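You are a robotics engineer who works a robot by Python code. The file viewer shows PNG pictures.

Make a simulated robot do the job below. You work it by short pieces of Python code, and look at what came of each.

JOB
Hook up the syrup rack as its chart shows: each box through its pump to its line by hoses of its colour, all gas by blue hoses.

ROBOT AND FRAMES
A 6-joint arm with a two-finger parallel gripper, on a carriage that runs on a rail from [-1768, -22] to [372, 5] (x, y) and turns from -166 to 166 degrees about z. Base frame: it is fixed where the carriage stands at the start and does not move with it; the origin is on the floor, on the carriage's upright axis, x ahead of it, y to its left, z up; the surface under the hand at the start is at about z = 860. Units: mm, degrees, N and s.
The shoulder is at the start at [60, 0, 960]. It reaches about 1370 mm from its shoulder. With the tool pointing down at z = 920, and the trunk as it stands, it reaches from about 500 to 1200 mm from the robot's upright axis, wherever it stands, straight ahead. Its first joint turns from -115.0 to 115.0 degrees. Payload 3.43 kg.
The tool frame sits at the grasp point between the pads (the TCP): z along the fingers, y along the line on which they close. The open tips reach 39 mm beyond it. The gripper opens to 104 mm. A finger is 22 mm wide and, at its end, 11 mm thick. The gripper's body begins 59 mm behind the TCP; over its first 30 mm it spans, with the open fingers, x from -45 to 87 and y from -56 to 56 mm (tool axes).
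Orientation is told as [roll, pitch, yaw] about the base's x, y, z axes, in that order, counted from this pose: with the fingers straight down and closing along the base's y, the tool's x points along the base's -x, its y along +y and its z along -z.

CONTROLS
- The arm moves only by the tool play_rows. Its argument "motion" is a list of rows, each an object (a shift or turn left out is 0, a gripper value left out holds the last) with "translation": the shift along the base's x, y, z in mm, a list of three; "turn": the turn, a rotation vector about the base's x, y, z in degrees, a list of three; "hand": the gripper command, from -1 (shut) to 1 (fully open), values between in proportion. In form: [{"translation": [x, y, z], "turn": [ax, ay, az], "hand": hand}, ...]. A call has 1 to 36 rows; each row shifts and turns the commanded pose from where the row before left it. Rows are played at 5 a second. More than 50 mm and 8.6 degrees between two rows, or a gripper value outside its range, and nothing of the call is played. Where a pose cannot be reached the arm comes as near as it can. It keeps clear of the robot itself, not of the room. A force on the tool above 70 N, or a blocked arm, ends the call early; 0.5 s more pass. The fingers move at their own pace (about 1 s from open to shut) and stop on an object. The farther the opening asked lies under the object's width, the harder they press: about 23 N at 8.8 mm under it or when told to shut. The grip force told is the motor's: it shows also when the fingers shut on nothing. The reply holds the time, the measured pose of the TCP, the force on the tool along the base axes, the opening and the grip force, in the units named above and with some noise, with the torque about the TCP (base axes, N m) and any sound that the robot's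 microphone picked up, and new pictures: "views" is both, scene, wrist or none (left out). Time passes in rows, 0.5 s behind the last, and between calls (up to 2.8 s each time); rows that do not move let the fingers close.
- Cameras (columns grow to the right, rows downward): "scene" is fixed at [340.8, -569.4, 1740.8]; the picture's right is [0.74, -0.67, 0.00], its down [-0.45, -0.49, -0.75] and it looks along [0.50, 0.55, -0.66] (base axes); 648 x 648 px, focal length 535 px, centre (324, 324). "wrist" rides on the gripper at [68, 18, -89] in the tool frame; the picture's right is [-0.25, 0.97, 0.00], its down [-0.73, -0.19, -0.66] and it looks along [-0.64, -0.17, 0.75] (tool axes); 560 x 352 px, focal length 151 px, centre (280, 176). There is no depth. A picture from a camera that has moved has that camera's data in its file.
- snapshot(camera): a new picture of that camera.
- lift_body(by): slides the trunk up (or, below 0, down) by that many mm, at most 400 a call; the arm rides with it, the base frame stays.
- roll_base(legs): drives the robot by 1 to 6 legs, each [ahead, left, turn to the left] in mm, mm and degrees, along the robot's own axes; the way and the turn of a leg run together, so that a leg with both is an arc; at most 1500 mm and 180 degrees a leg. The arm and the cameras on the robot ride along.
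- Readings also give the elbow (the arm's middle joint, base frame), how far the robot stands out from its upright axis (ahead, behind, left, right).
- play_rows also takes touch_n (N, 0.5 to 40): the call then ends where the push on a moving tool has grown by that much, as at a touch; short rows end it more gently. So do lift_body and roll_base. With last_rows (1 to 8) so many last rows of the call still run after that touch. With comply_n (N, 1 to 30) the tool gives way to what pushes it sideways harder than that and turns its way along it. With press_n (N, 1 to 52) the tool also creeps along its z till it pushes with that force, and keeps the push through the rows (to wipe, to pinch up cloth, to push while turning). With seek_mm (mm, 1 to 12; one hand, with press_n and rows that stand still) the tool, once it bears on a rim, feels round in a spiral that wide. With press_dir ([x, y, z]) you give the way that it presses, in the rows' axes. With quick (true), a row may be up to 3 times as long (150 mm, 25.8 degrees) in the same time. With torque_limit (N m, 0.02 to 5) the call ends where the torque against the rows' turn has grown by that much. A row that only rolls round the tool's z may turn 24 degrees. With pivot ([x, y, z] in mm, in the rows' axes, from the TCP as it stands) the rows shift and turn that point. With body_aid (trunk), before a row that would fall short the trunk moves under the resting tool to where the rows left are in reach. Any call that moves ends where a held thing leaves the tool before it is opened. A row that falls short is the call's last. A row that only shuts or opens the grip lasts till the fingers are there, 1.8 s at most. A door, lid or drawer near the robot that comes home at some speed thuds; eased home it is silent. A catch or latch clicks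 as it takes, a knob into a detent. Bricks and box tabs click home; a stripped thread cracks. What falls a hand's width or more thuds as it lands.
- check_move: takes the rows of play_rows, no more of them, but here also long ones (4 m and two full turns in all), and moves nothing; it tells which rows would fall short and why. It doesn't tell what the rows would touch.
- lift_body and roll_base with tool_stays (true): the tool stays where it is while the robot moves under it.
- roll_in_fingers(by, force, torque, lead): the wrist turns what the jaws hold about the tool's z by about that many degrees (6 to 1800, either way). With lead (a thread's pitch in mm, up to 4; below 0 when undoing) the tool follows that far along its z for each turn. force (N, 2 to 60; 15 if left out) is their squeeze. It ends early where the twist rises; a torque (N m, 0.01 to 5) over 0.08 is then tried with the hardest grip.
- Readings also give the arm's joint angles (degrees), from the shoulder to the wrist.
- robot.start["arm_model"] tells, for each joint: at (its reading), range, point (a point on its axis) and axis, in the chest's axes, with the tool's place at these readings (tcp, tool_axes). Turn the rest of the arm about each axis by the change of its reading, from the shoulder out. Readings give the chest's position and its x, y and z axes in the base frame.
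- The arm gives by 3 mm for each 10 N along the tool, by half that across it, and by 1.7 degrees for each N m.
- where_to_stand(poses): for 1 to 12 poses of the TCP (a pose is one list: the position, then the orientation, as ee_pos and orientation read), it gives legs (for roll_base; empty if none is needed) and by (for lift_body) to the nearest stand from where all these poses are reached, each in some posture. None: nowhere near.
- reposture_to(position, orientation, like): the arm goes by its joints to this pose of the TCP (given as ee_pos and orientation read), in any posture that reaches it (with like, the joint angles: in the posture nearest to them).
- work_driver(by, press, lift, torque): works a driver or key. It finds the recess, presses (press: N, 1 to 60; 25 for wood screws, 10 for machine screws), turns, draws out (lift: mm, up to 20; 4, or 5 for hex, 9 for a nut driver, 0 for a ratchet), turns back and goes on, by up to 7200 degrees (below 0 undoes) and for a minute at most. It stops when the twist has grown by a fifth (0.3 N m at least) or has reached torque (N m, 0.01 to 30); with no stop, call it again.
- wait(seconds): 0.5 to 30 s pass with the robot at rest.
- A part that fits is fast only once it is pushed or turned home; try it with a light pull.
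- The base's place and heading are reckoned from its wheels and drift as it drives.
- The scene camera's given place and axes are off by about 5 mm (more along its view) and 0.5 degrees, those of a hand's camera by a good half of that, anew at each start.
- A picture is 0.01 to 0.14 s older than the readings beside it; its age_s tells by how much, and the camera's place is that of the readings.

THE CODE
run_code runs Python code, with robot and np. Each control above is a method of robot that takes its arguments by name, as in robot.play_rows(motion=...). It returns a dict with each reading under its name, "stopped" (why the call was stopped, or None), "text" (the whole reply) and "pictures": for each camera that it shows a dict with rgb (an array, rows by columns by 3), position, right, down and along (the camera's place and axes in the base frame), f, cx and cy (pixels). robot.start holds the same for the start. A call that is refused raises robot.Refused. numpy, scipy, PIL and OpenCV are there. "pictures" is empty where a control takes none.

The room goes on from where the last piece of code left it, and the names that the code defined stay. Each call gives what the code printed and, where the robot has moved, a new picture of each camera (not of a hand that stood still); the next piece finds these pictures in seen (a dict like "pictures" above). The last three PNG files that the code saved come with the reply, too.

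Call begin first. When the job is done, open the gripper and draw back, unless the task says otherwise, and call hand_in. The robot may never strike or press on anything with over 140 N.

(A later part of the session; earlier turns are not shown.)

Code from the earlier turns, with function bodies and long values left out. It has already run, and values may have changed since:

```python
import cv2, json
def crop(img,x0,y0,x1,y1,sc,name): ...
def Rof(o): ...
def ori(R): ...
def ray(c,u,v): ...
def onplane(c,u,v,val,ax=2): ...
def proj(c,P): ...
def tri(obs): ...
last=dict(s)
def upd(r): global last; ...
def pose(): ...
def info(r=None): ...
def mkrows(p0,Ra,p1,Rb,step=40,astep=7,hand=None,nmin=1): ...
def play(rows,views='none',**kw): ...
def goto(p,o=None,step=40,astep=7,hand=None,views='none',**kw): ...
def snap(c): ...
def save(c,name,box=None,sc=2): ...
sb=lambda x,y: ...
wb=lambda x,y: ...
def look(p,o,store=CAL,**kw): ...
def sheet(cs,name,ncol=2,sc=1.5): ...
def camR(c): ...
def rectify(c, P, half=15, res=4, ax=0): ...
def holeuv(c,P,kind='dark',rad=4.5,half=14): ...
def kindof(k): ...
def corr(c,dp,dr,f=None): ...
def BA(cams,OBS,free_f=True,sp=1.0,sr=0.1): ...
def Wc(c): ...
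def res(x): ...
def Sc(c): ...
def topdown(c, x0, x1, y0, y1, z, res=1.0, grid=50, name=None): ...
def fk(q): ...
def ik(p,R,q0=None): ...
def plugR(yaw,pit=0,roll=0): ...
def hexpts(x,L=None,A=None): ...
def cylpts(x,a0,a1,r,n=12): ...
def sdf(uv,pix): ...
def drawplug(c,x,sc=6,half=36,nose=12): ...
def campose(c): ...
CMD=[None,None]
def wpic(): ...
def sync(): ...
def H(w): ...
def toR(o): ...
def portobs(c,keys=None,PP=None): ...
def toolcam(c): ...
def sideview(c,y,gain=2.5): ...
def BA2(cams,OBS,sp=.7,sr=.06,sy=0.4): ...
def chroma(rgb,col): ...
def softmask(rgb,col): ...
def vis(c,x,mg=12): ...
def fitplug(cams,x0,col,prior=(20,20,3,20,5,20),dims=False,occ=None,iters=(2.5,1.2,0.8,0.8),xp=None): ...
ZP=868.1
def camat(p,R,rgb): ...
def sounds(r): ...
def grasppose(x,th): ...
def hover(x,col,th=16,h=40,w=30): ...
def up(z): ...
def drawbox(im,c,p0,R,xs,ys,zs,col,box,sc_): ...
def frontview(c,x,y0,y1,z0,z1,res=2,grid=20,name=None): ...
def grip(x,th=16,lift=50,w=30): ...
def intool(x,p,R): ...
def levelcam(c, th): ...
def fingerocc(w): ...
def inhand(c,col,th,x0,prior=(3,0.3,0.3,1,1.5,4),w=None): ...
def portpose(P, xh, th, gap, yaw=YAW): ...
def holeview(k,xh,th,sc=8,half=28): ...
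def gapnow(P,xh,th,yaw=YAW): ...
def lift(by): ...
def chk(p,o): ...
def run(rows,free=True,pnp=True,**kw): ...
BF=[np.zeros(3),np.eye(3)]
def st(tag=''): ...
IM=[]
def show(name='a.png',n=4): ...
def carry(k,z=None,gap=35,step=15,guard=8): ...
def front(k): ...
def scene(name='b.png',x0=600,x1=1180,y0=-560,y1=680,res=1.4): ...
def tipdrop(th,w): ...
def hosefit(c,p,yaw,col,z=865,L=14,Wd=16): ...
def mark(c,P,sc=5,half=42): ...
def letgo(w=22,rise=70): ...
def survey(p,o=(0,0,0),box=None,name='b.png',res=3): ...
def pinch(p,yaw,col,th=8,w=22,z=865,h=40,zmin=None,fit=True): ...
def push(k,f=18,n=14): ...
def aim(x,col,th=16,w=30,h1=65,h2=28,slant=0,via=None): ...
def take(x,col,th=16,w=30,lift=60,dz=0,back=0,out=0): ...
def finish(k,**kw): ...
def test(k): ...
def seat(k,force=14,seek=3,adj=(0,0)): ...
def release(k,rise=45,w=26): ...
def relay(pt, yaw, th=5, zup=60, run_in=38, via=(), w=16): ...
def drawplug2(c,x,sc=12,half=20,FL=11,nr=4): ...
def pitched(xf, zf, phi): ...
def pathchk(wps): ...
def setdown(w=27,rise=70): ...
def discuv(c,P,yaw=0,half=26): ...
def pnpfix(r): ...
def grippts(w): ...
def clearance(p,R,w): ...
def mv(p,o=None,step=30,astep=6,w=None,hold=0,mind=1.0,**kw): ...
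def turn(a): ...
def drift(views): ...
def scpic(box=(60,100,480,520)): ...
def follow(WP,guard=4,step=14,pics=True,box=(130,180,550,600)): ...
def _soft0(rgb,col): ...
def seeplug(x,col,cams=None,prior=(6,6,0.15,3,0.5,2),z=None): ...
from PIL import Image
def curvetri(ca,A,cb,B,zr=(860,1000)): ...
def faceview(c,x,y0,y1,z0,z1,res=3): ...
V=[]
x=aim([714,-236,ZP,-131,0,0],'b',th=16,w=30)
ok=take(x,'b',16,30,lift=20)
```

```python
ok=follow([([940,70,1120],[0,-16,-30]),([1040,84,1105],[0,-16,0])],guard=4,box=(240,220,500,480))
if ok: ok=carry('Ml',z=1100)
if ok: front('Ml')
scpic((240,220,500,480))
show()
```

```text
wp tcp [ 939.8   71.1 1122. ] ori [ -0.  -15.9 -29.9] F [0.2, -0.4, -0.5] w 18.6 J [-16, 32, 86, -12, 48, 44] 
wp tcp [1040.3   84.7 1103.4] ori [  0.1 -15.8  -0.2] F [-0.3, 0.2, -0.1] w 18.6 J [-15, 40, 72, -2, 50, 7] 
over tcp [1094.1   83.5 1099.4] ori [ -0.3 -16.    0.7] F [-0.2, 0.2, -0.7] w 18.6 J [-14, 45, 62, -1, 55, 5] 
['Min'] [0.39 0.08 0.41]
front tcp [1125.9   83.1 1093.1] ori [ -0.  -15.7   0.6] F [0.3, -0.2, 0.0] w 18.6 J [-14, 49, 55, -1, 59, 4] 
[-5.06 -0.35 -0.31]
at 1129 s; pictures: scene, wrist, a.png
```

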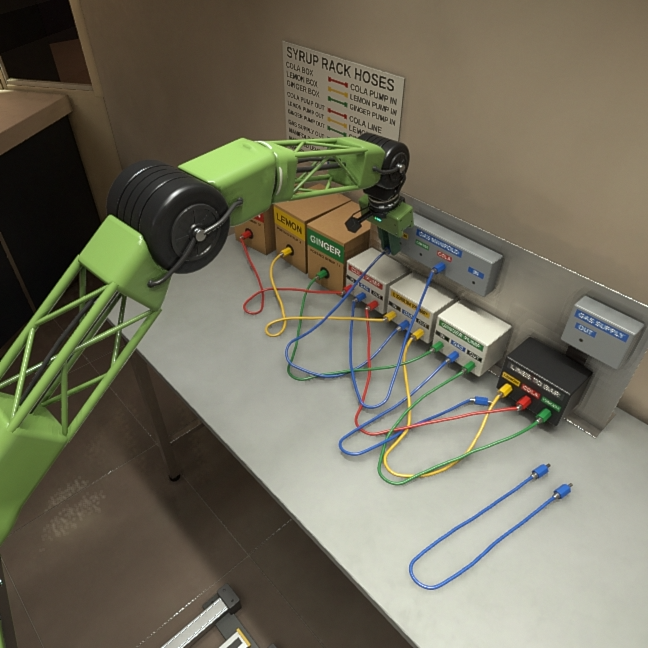

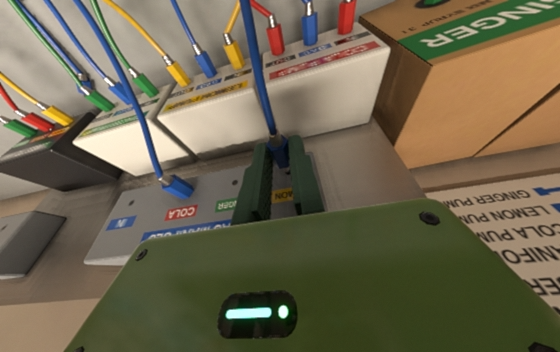

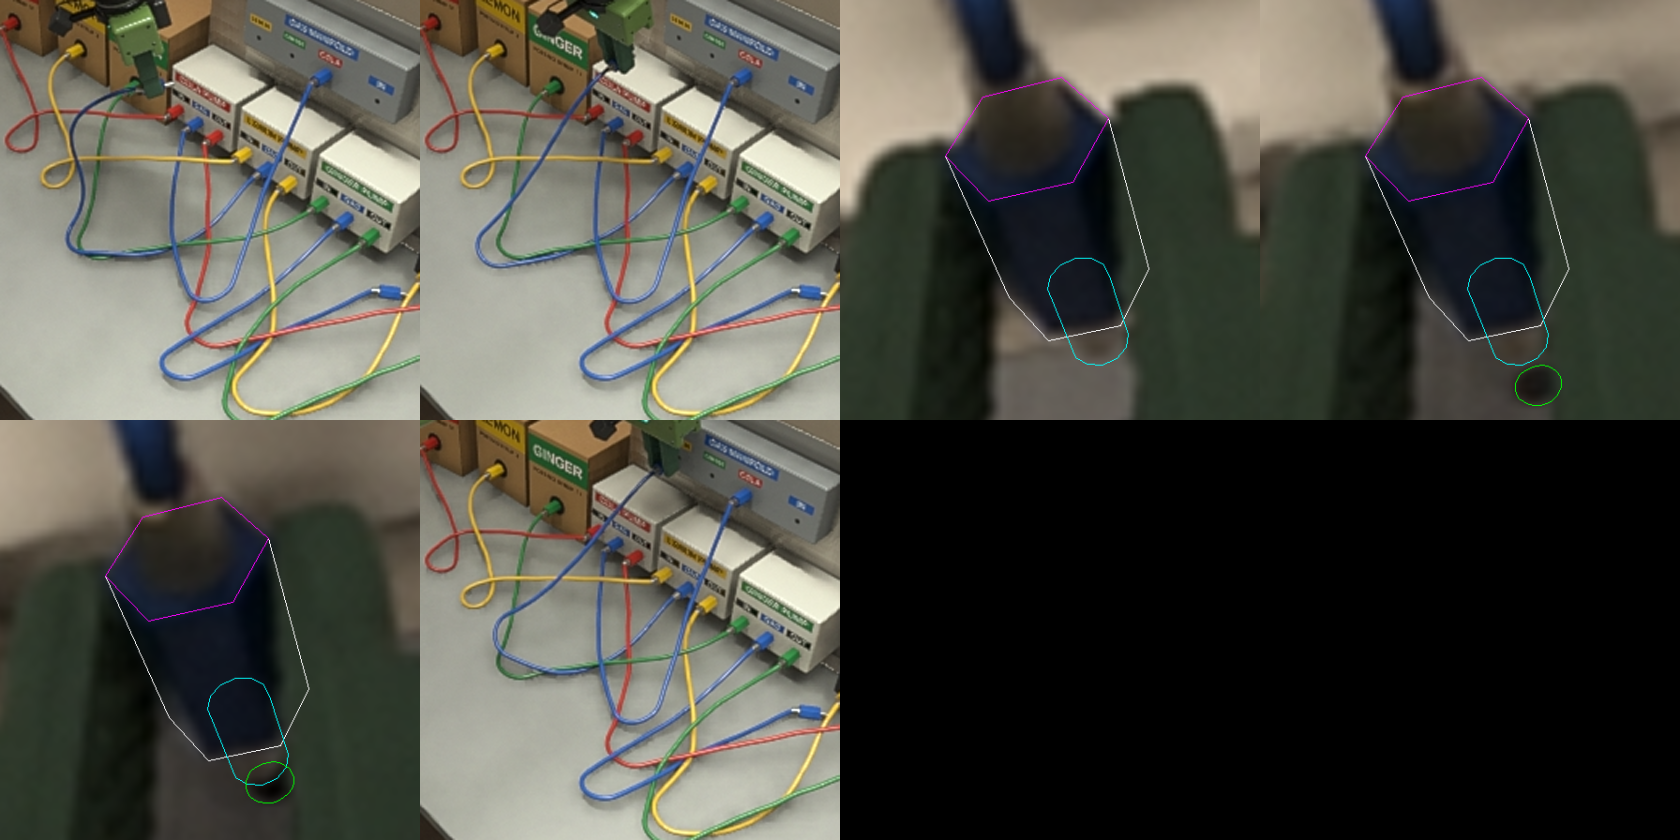

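```python
ok=finish('Ml',force=14);print(ok)
scpic((320,160,520,360))
show()
```

```text
STOPPED stopped in row 5: it sank and bears again, or is held from two sides; the commanded pose is now the measured one
seat Ml [ 8.83 -0.42  0.17] snap False ['mean force: [-5.23, 0.64, -0.53]', 'the tool went since the first touch: [1.7, -0.1, -0.1]']
 tcp [1139.7   83.  1093.6] ori [  2.3 -15.7  -1. ] F [-2.2, -2.5, -1.2] w 18.6 J [-14, 51, 51, 0, 61, 5] STOP
    ['heard: snap']
push tcp [1144.3   84.  1093.9] ori [  2.3 -15.4  -0.6] F [-4.2, -0.9, 1.8] w 18.6 J [-14, 51, 49, 0, 62, 4] STOP
[13.22  0.76  0.3 ]
pull held True [13.15  0.11  0.81] push True [13.51  0.19  0.27]
clear tcp [1136.1   84.4 1137. ] ori [  0.1 -16.1   0.9] F [1.0, 0.2, -0.4] w 26.0 J [-14, 50, 48, -1, 65, 4] 
True
at 1148 s; pictures: scene, wrist, a.png
```

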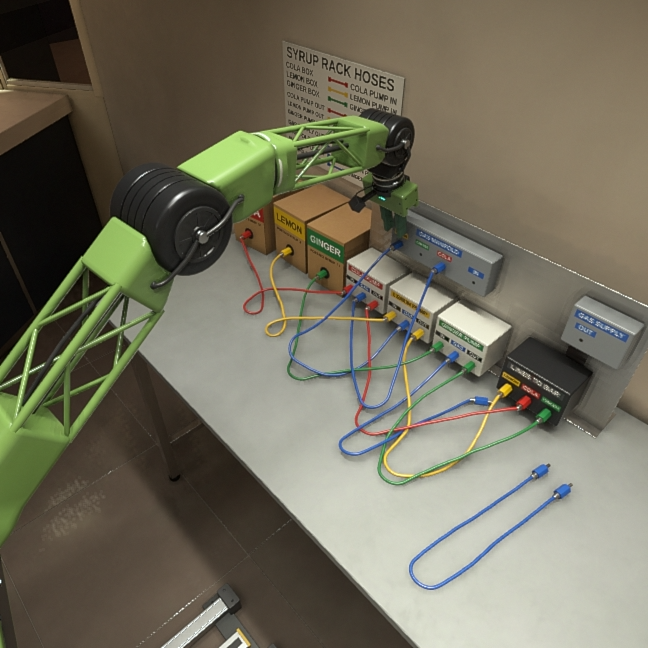

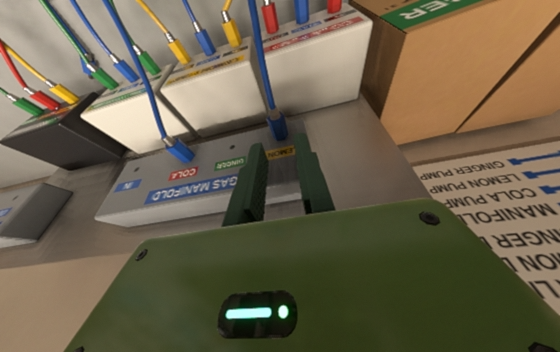

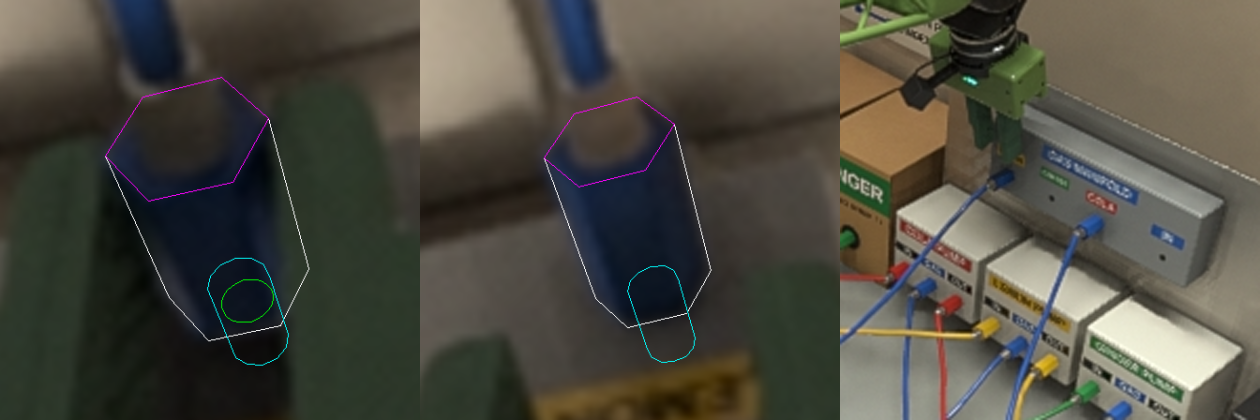

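```python
mv(CMD[0]+[-60,0,45],[0,-16,0],step=15)
mv([880,-150,1150],[0,-6,0],w=104)
c1=mv([830,-145,990],[0,0,-5],hold=1)['c']
c2=mv([830,-205,985],[0,0,-5],hold=1)['c']
Image.fromarray(np.vstack([cv2.resize(c['rgb'][:240,100:460],None,fx=3,fy=3,interpolation=cv2.INTER_CUBIC) for c in (c1,c2)])).save('b.png')
st()
```

```text
tcp [ 829.2 -205.9  985.9] ori [-0.  -0.3 -5. ] F [-0.2, 0.8, 0.1] w 103.6 J [5, 35, 100, 0, 44, -9]
at 1155 s; pictures: scene, wrist, b.png
```

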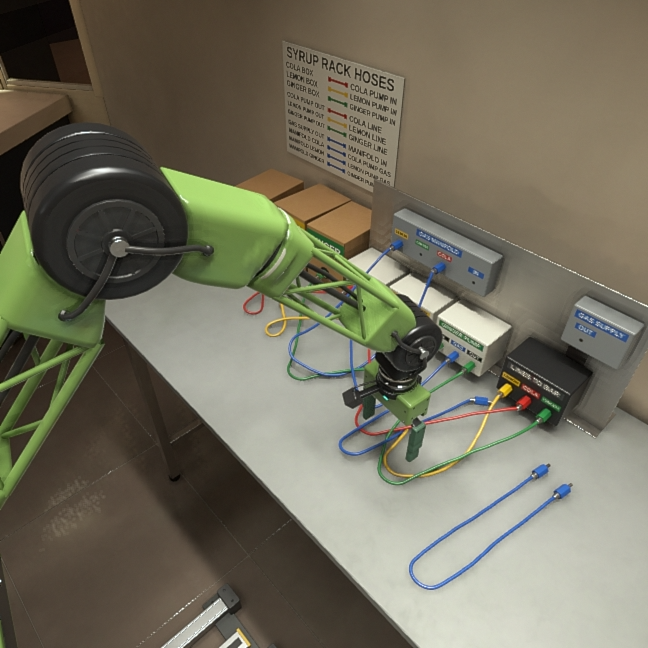

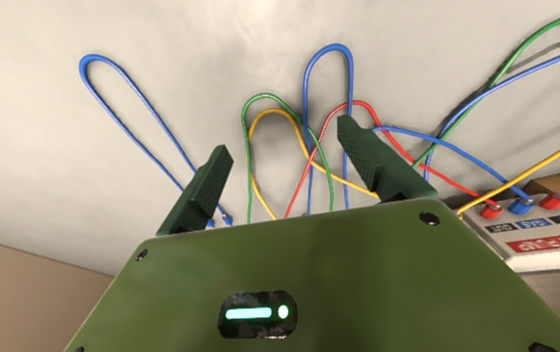

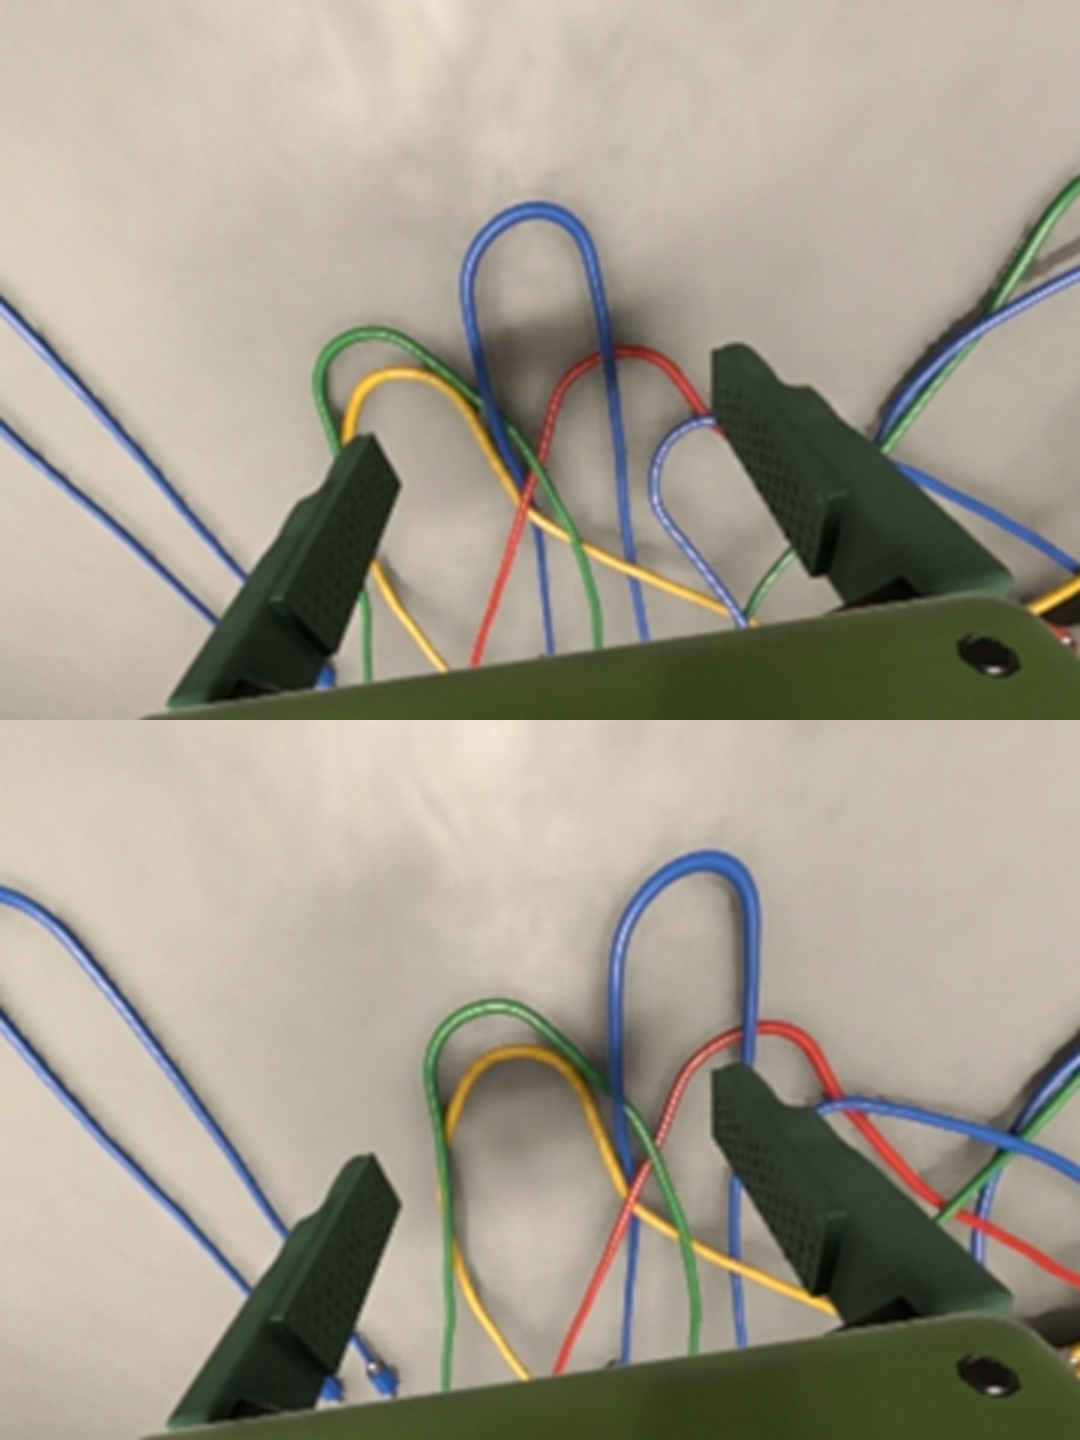

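```python
def px(L,off=0): return (np.array(L,float)-[0,off])/3+[100,0]
print('blue2');Qb=curvetri(c1,px([(490,232),(470,265),(467,300),(473,350),(485,405),(505,455),(520,485),(541,545),(546,600)]),c2,px([(690,865),(650,888),(625,920),(616,970),(616,1030),(617,1090),(622,1150),(632,1220),(630,1290),(626,1350)],720),(855,930))
print('green');Qg=curvetri(c1,px([(420,350),(455,380),(510,425),(540,470),(575,540),(595,600)]),c2,px([(520,1010),(560,1040),(600,1080),(635,1118),(660,1165),(685,1230),(695,1300),(695,1350)],720),(855,930))
print('yellow');Qy=curvetri(c1,px([(455,395),(485,440),(505,480),(535,517),(560,535),(600,557)]),c2,px([(545,1058),(580,1090),(597,1135),(615,1180),(640,1213),(675,1238),(720,1260),(780,1287)],720),(855,930))
print('red');Qr=curvetri(c1,px([(560,390),(548,430),(530,490),(515,540),(495,600)]),c2,px([(720,1043),(690,1072),(670,1115),(650,1165),(625,1220),(600,1275),(575,1335)],720),(855,930))
```

```text
blue2
[ 783.9 -148.1  875. ] 0.05
[ 791.8 -160.5  873. ] 0.16
[ 802.  -165.9  879. ] 0.17
[ 819.9 -170.9  884. ] 0.1
[ 844.7 -176.4  884. ] 0.09
[ 877.7 -180.5  875. ] 0.21
[ 903.9 -182.5  866.5] 0.08
[ 959.1 -189.1  859. ] 0.2
[1007.3 -202.2  864.5] 0.1
green
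[ 817.9 -200.7  861. ] 0.08
[ 834.2 -189.   869. ] 0.12
[ 865.5 -173.1  868.5] 0.13
[ 890.8 -165.6  878. ] 0.01
[ 933.8 -159.7  891. ] 0.09
[ 983.9 -161.8  894.5] 0.04
yellow
[ 844.7 -195.8  859. ] 0.04
[ 873.1 -191.4  860.5] 0.11
[ 898.4 -189.6  865.5] 0.12
[ 925.  -180.8  872. ] 0.04
[ 940.2 -170.2  876. ] 0.06
[ 955.5 -150.4  887. ] 0.06
red
[ 854.8 -142.6  871.5] 0.02
[ 873.2 -155.   871.5] 0.05
[ 900.  -174.6  880. ] 0.05
[ 929.1 -194.8  883. ] 0.11
[ 964.5 -222.   893. ] 0.01
at 1155 s; pictures: none, as the robot has not moved
```

```python
mv([826,-172,980],[0,-2,-13],w=18)
ok=pinch([826,-172],-13,'b',th=2,w=18,z=883,zmin=874,fit=False);print(ok)
if ok:
    ok=follow([([785,-160,930],[0,-2,-30]),([765,-140,990],[0,-2,-50])],guard=3,step=8,box=(310,330,540,560))
    IM.append(cv2.resize(last['c']['rgb'][:300,130:430],(420,420)))
show()
```

```text
hose [ 826. -172.] -13
down -0.7 tcp [ 828.  -172.6  897.7] ori [  0.2  -1.8 -12.9] F [-0.5, 1.0, -0.8] w 18.5 J [2, 39, 105, 0, 33, 0] 
pinch tcp [ 827.  -172.9  896.6] ori [ -0.   -2.3 -12.7] F [-0.6, 0.4, -0.1] w 4.9 J [2, 39, 105, 0, 32, 0] 
True
wp tcp [ 784.1 -160.8  930.7] ori [ -0.1  -2.4 -30.3] F [1.0, -0.2, 0.3] w 4.9 J [2, 35, 110, -1, 32, 19] 
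wp tcp [ 764.4 -140.1  990.1] ori [  0.2  -2.3 -50.1] F [1.5, 0.5, -0.9] w 4.9 J [0, 30, 111, -2, 37, 41]
at 1166 s; pictures: scene, wrist, a.png
```

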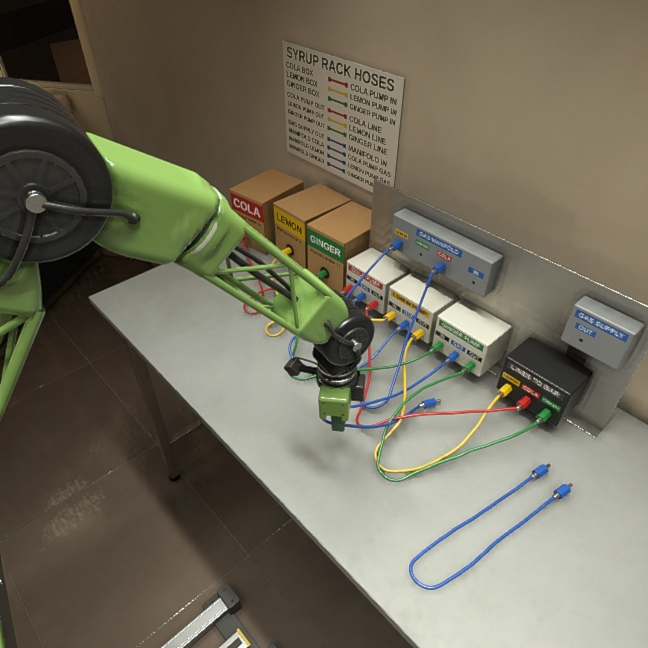

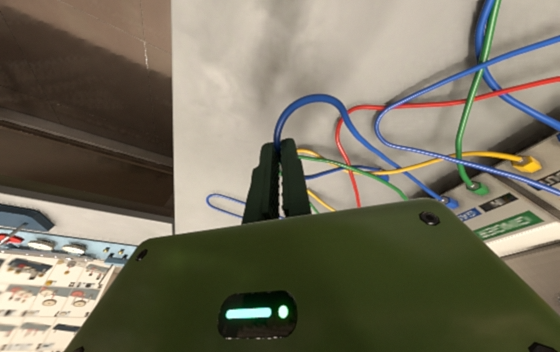

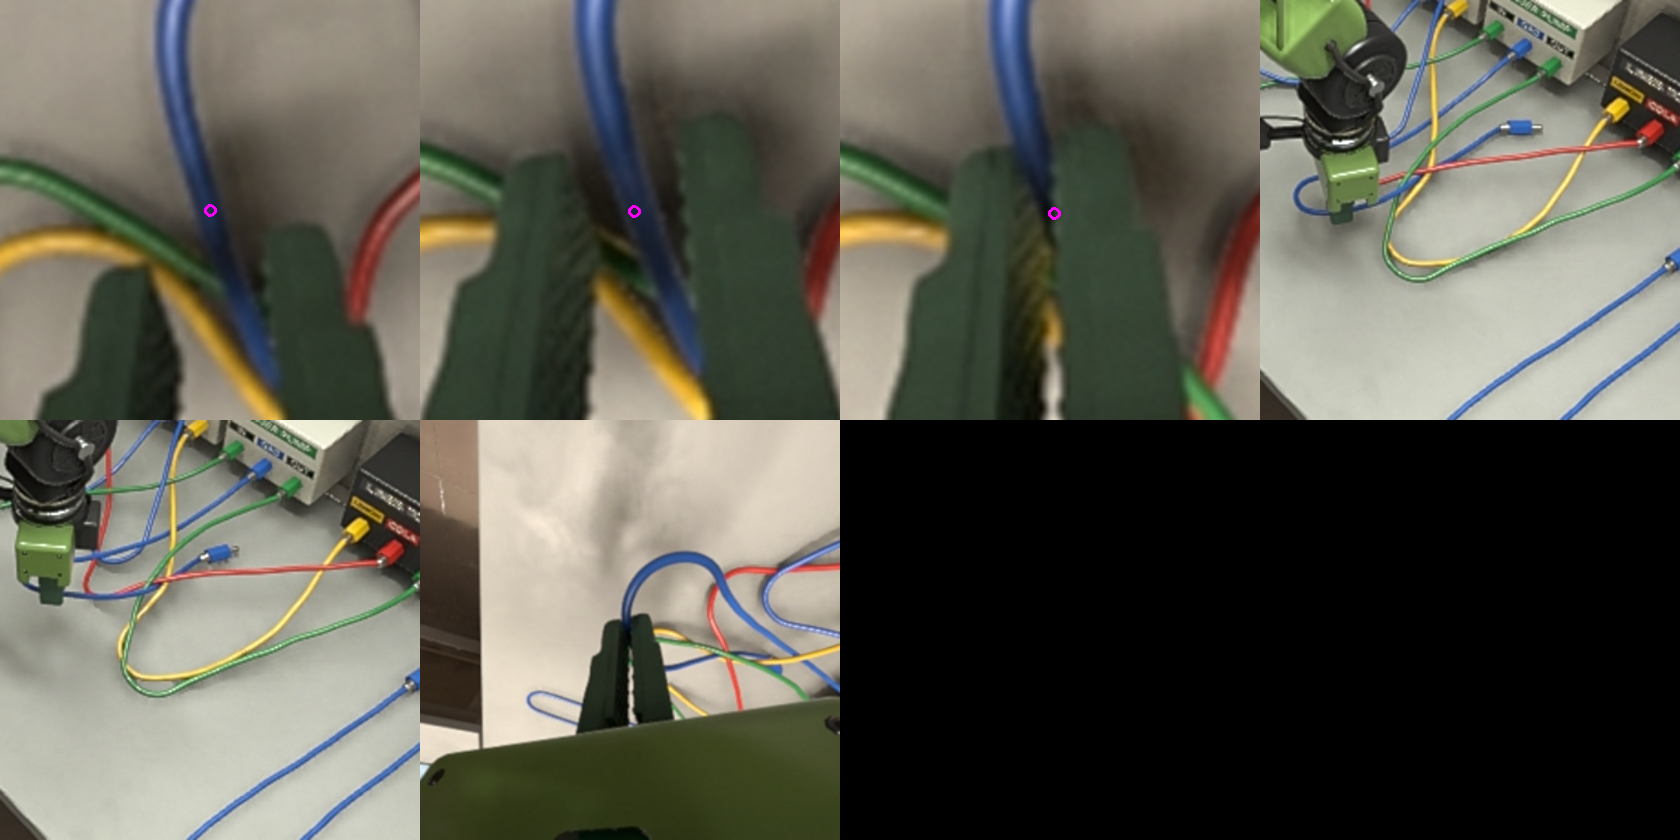

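```python
for p,o in [([785,-135,1045],[0,-2,-55]),([810,-135,1095],[0,-2,-60])]:
    ok=follow([(p,o)],guard=3,step=8,box=(310,300,540,530))
    IM.append(cv2.resize(last['c']['rgb'][:300,130:430],(420,420)))
    if not ok: break
show()
```

```text
wp tcp [ 783.3 -134.8 1045.2] ori [ -0.3  -2.1 -55.1] F [0.0, -0.7, -0.9] w 4.9 J [0, 28, 105, -2, 44, 47] 
wp tcp [ 810.8 -134.5 1094.5] ori [  0.   -1.9 -59.8] F [0.6, -0.3, -1.0] w 4.9 J [0, 27, 99, -1, 51, 51]
at 1170 s; pictures: scene, wrist, a.png
```

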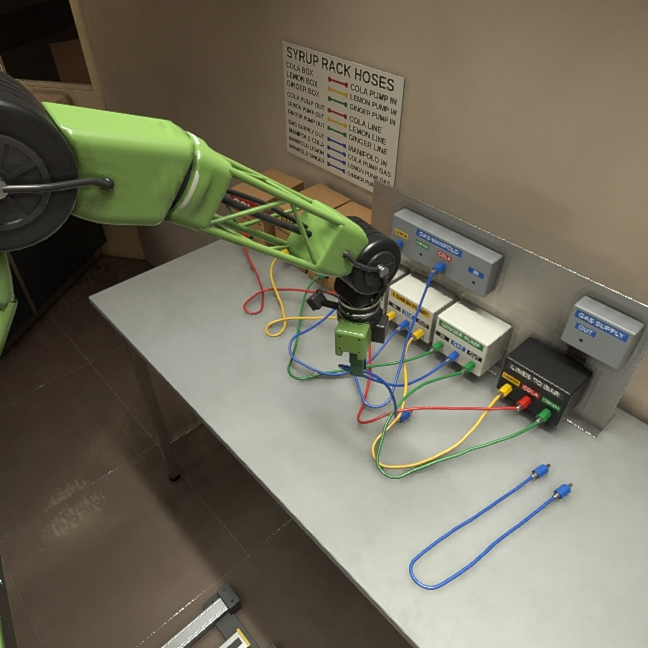

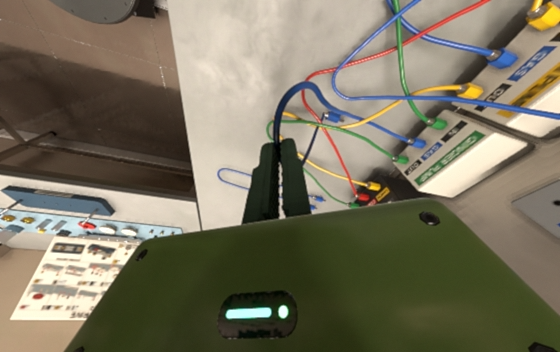

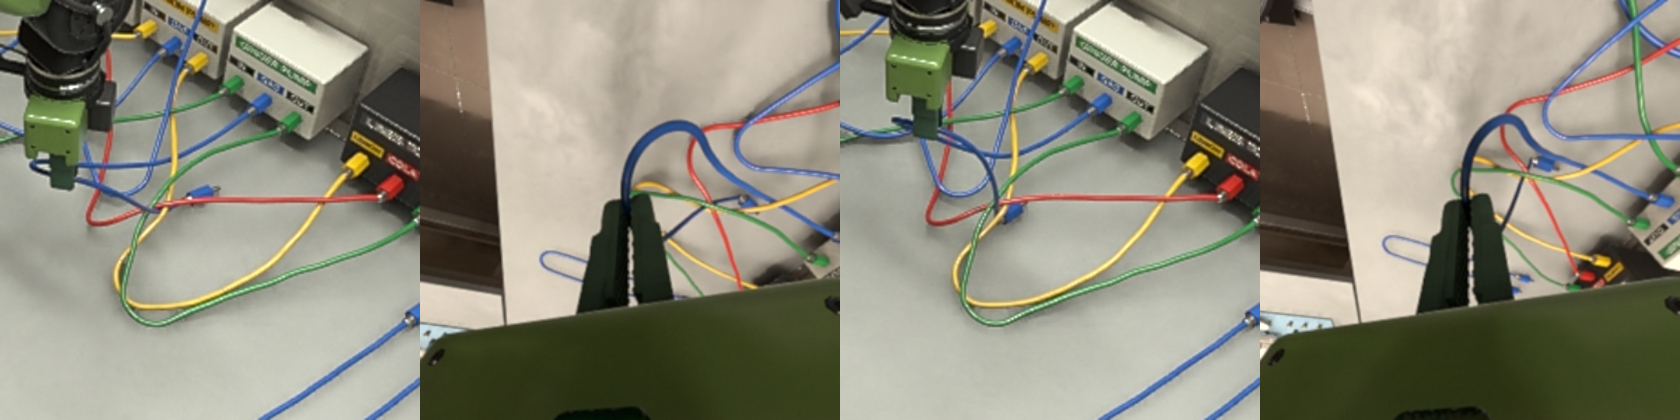

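```python
for p,o in [([825,-135,1130],[0,-2,-60]),([845,-135,1170],[0,-2,-60])]:
    ok=follow([(p,o)],guard=3,step=7,box=(320,300,490,470))
    IM.append(cv2.resize(last['c']['rgb'][40:200,230:390],(420,420),interpolation=cv2.INTER_CUBIC))
    if not ok: break
show()
```

```text
wp tcp [ 824.8 -136.  1129.7] ori [  0.   -1.9 -59.8] F [1.7, 0.2, -2.1] w 4.9 J [0, 27, 95, -1, 56, 51] 
wp tcp [ 845.9 -136.  1170.2] ori [  0.1  -2.1 -60.4] F [0.5, 0.0, -2.7] w 4.9 J [0, 27, 89, -1, 61, 52]
at 1174 s; pictures: scene, wrist, a.png
```

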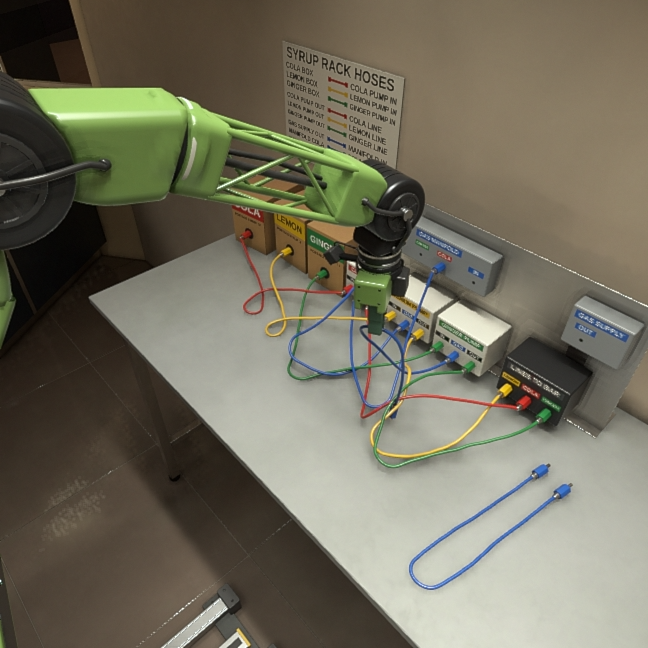

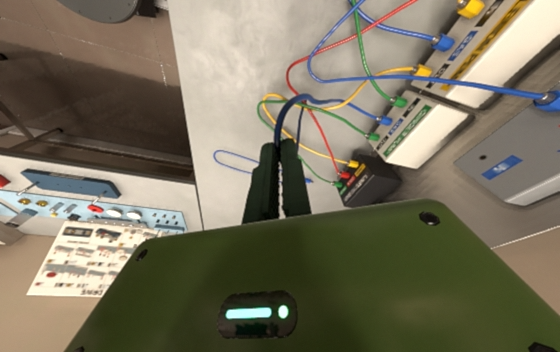

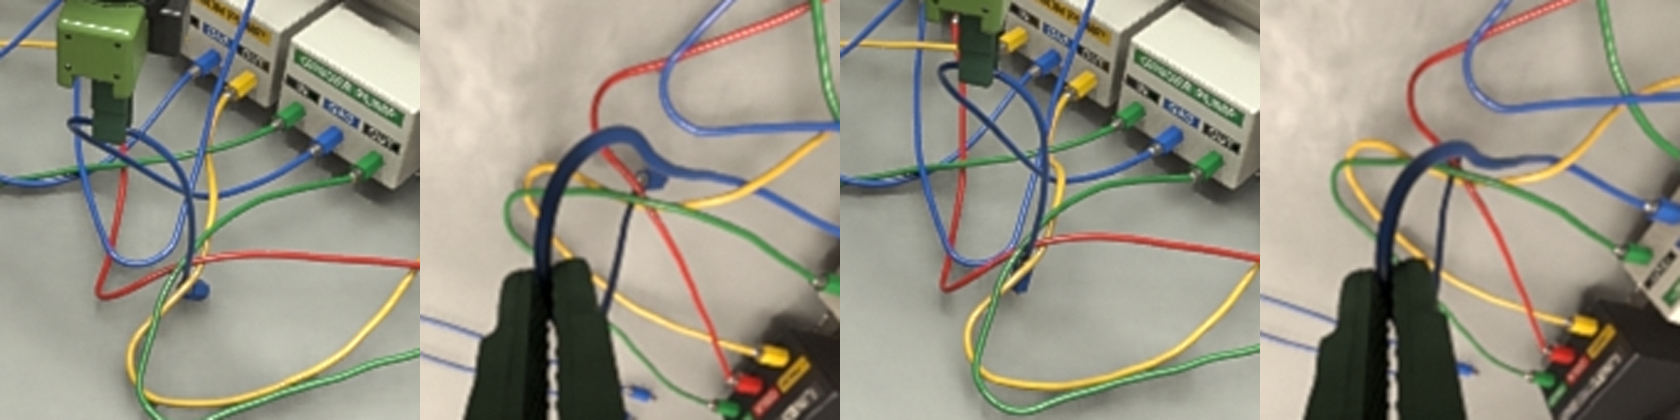

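```python
for p,o in [([815,-140,1130],[0,-2,-85]),([785,-150,1115],[0,-2,-110])]:
    ok=follow([(p,o)],guard=4,step=7,box=(320,320,490,490))
    IM.append(cv2.resize(last['c']['rgb'][40:220,220:400],(420,420),interpolation=cv2.INTER_CUBIC))
    if not ok: break
show()
```

```text
wp tcp [ 813.5 -139.8 1129.5] ori [  0.1  -1.9 -85. ] F [0.8, 0.4, -1.5] w 4.9 J [0, 26, 96, -2, 56, 76] 
wp tcp [ 785.6 -149.3 1115.3] ori [   0.    -2.  -109.8] F [1.0, 0.3, -1.4] w 4.9 J [1, 25, 100, -2, 54, 100]
at 1177 s; pictures: scene, wrist, a.png
```

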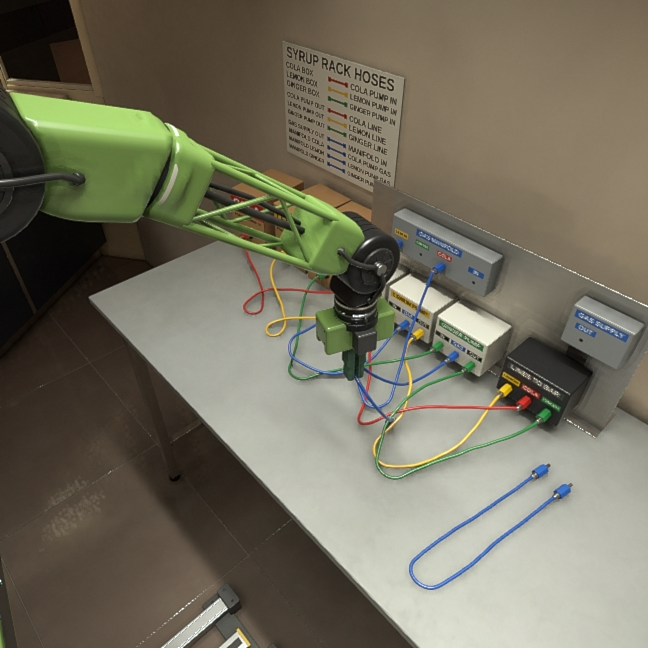

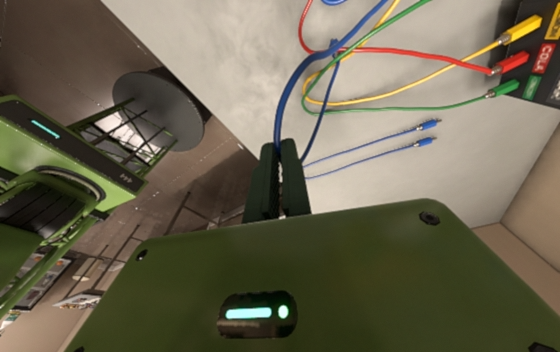

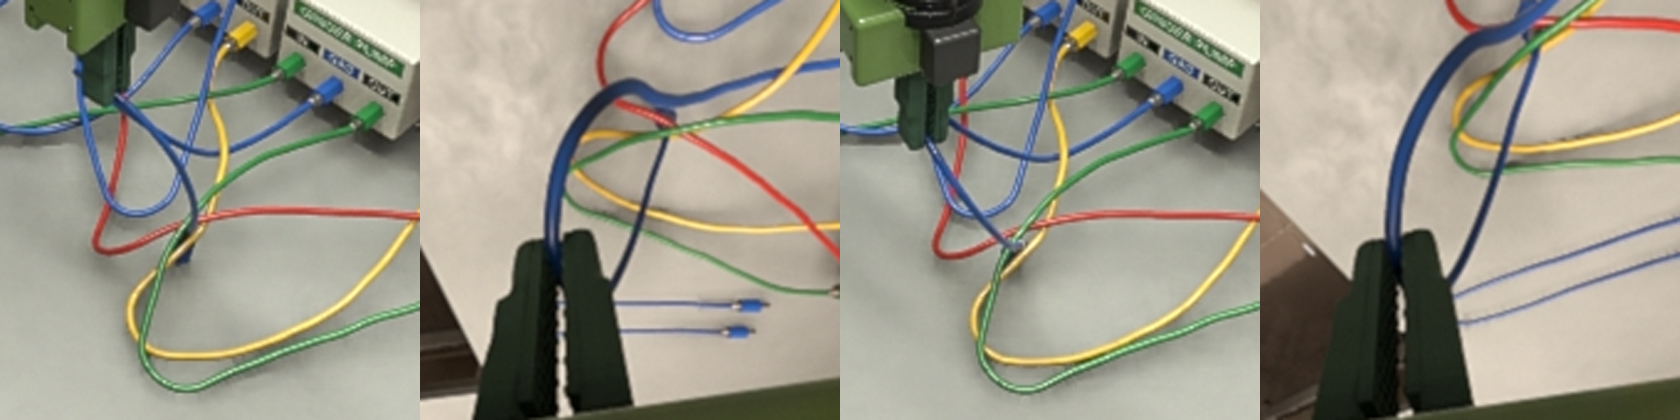

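```python
for p,o in [([780,-170,1135],[0,-2,-125]),([790,-195,1155],[0,-2,-135])]:
    ok=follow([(p,o)],guard=4,step=6,box=(320,340,490,510))
    IM.append(cv2.resize(last['c']['rgb'][0:180,240:420],(420,420),interpolation=cv2.INTER_CUBIC))
    if not ok: break
show()
```

```text
wp tcp [ 779.6 -169.3 1135.6] ori [   0.1   -2.1 -124.9] F [0.8, 0.7, -1.5] w 4.9 J [2, 24, 98, -2, 56, 113] 
PULL tcp [ 791.6 -194.8 1151.9] ori [  -0.1   -2.  -135.1] F [5.0, 2.2, -7.0] w 4.9 J [4, 25, 95, -1, 60, 122]
at 1181 s; pictures: scene, wrist, a.png
```

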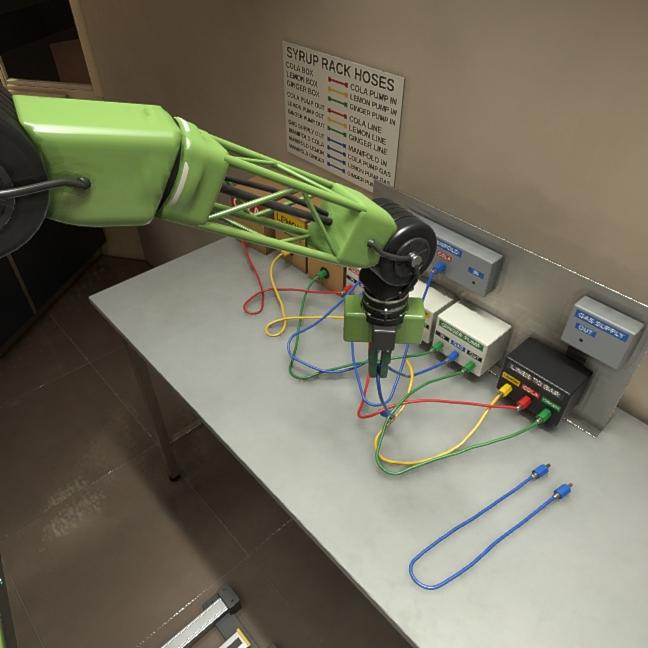

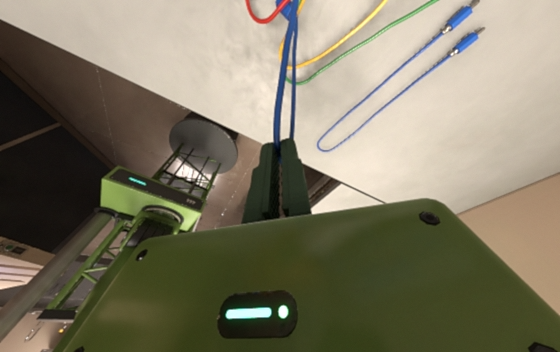

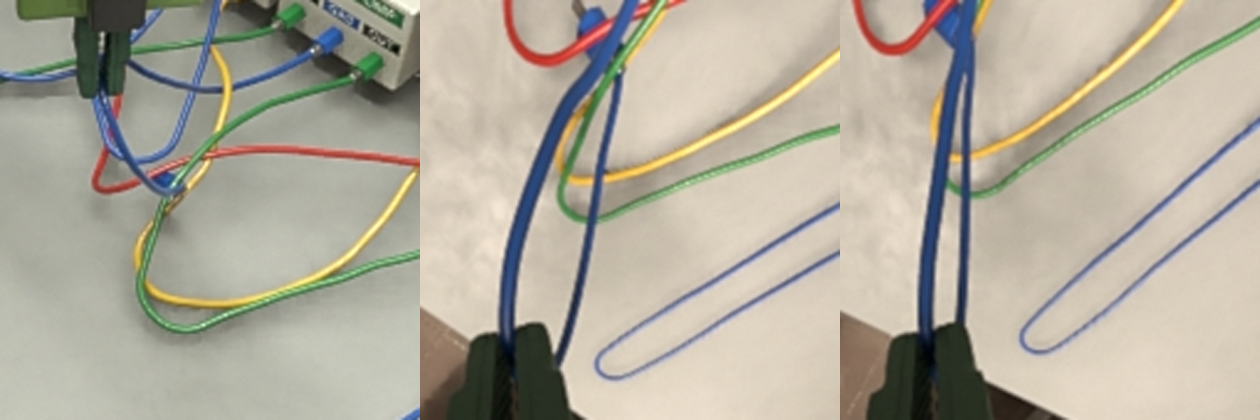

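```python
mv([805,-175,1120],[0,-2,-115],step=10,hold=2);st()
mv([815,-185,1090],[0,-2,-95],step=8,hold=2);st()
def avgscene(n=6):
    cs=[snap('scene') for i in range(n)];c=Sc(cs[0]);c=dict(c);c['rgb']=np.mean([k['rgb'] for k in cs],0).astype(np.uint8);return c
s=avgscene()
a=cv2.resize(s['rgb'][340:490,340:490],(750,750),interpolation=cv2.INTER_CUBIC)
b=cv2.resize(last['c']['rgb'][0:150,250:400],(750,750),interpolation=cv2.INTER_CUBIC)
Image.fromarray(np.hstack([a,b])).save('a.png')
```

```text
tcp [ 804.3 -175.7 1121.6] ori [  -0.1   -2.  -114.9] F [0.4, 0.5, -0.1] w 4.9 J [2, 27, 96, -2, 57, 103] 
 tcp [ 814.1 -185.  1090.6] ori [ -0.1  -2.1 -95.1] F [0.2, -0.7, 1.0] w 4.9 J [3, 29, 97, -2, 53, 83]
at 1184 s; pictures: scene, wrist, a.png
```

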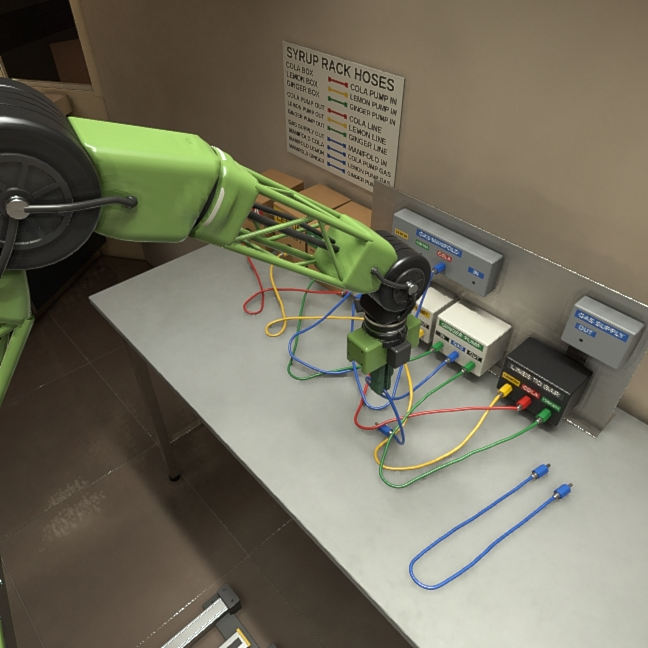

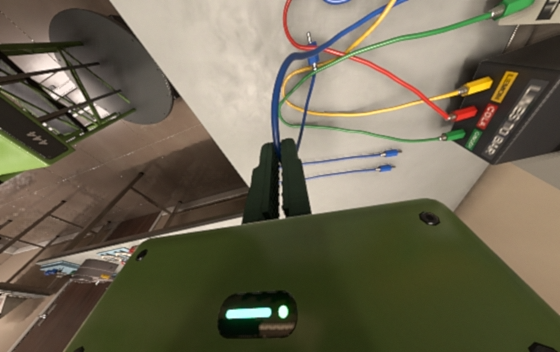

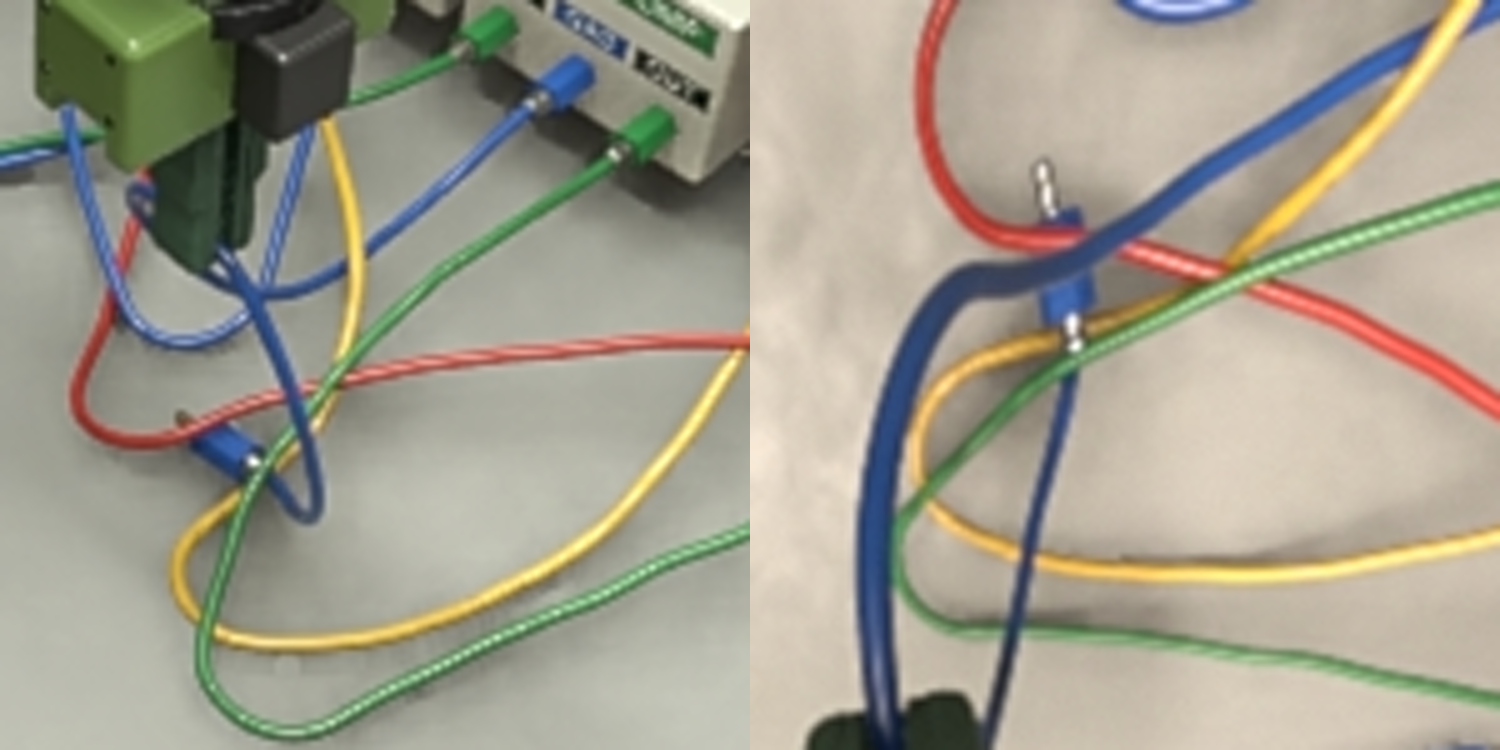

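```python
for p,o in [([835,-240,1100],[0,-2,-90]),([855,-290,1115],[0,-2,-90])]:
    r=mv(p,o,step=5,touch_n=2.5);st('wp')
    scpic((340,340,520,520));IM.append(cv2.resize(last['c']['rgb'][0:180,220:400],(420,420),interpolation=cv2.INTER_CUBIC))
    if r['stopped']: break
show()
```

```text
wp tcp [ 834.2 -241.6 1100.8] ori [  0.1  -1.9 -90.2] F [0.1, 0.1, -1.6] w 4.9 J [7, 31, 91, -2, 56, 74] 
wp tcp [ 854.8 -288.5 1114.8] ori [ -0.2  -2.  -89.6] F [0.2, 1.2, 0.1] w 4.9 J [9, 33, 85, -2, 60, 71]
at 1189 s; pictures: scene, wrist, a.png
```

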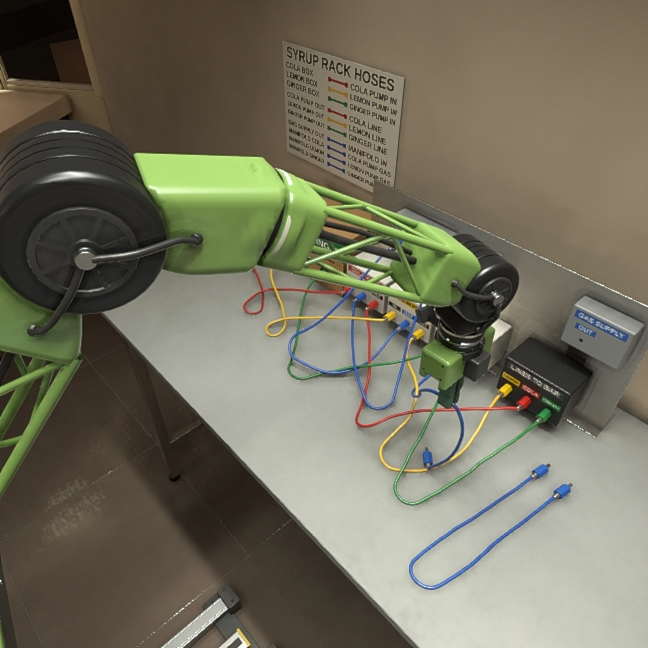

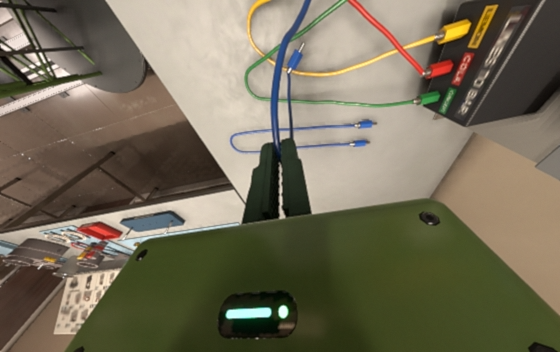

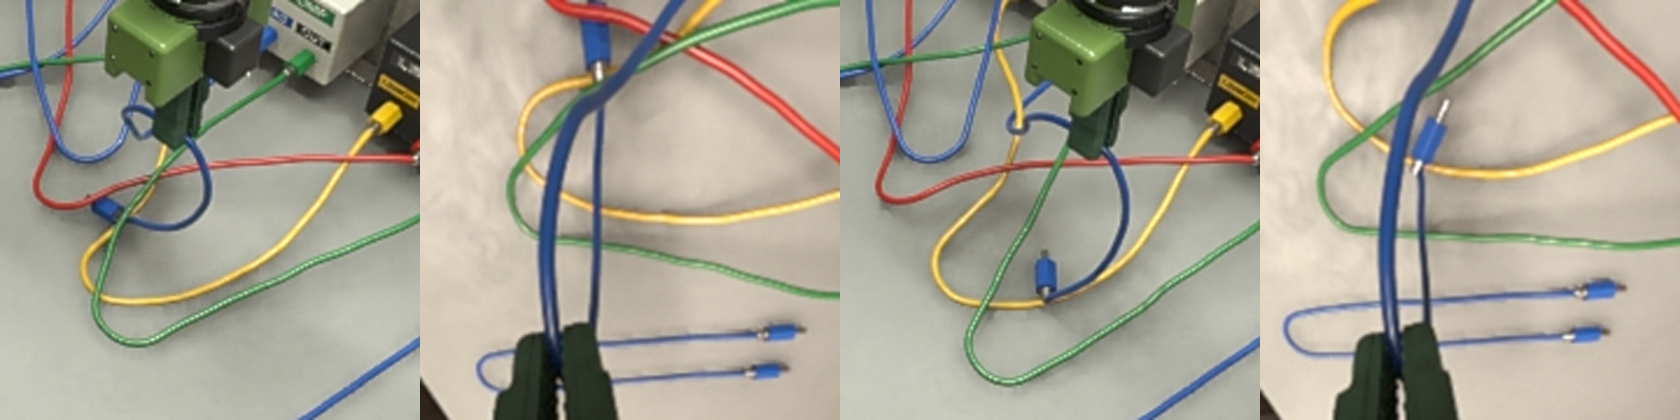

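```python
pathchk([([885,-235,1185],[0,-2,-100]),([840,-190,1168],[0,-2,-150]),([780,-40,890],[0,-2,-105])])
for p,o in [([885,-245,1185],[0,-2,-100]),([842,-195,1168],[0,-2,-150])]:
    r=mv(p,o,step=5,astep=3,touch_n=2.5);st('wp')
    scpic((310,330,540,560));IM.append(cv2.resize(last['c']['rgb'][0:240,170:410],(420,420),interpolation=cv2.INTER_CUBIC))
    if r['stopped']: break
show()
```

```text
[885, -235, 1185] [0, -2, -100] [ 6. 32. 78. -2. 69. 86.] 0.0
[840, -190, 1168] [0, -2, -150] [  3.  29.  87.  -1.  66. 138.] 0.0
[780, -40, 890] [0, -2, -105] [ -7.  37. 113.  -4.  30. 106.] 0.0
every row is in reach 16
wp tcp [ 886.2 -246.5 1184.7] ori [   0.    -2.1 -100.1] F [-0.4, 0.6, -1.4] w 4.9 J [6, 32, 77, -2, 69, 85] 
wp tcp [ 840.9 -193.7 1168.7] ori [  -0.1   -1.7 -150. ] F [0.3, 0.4, -0.3] w 4.9 J [3, 28, 86, -1, 65, 137]
at 1198 s; pictures: scene, wrist, a.png
```

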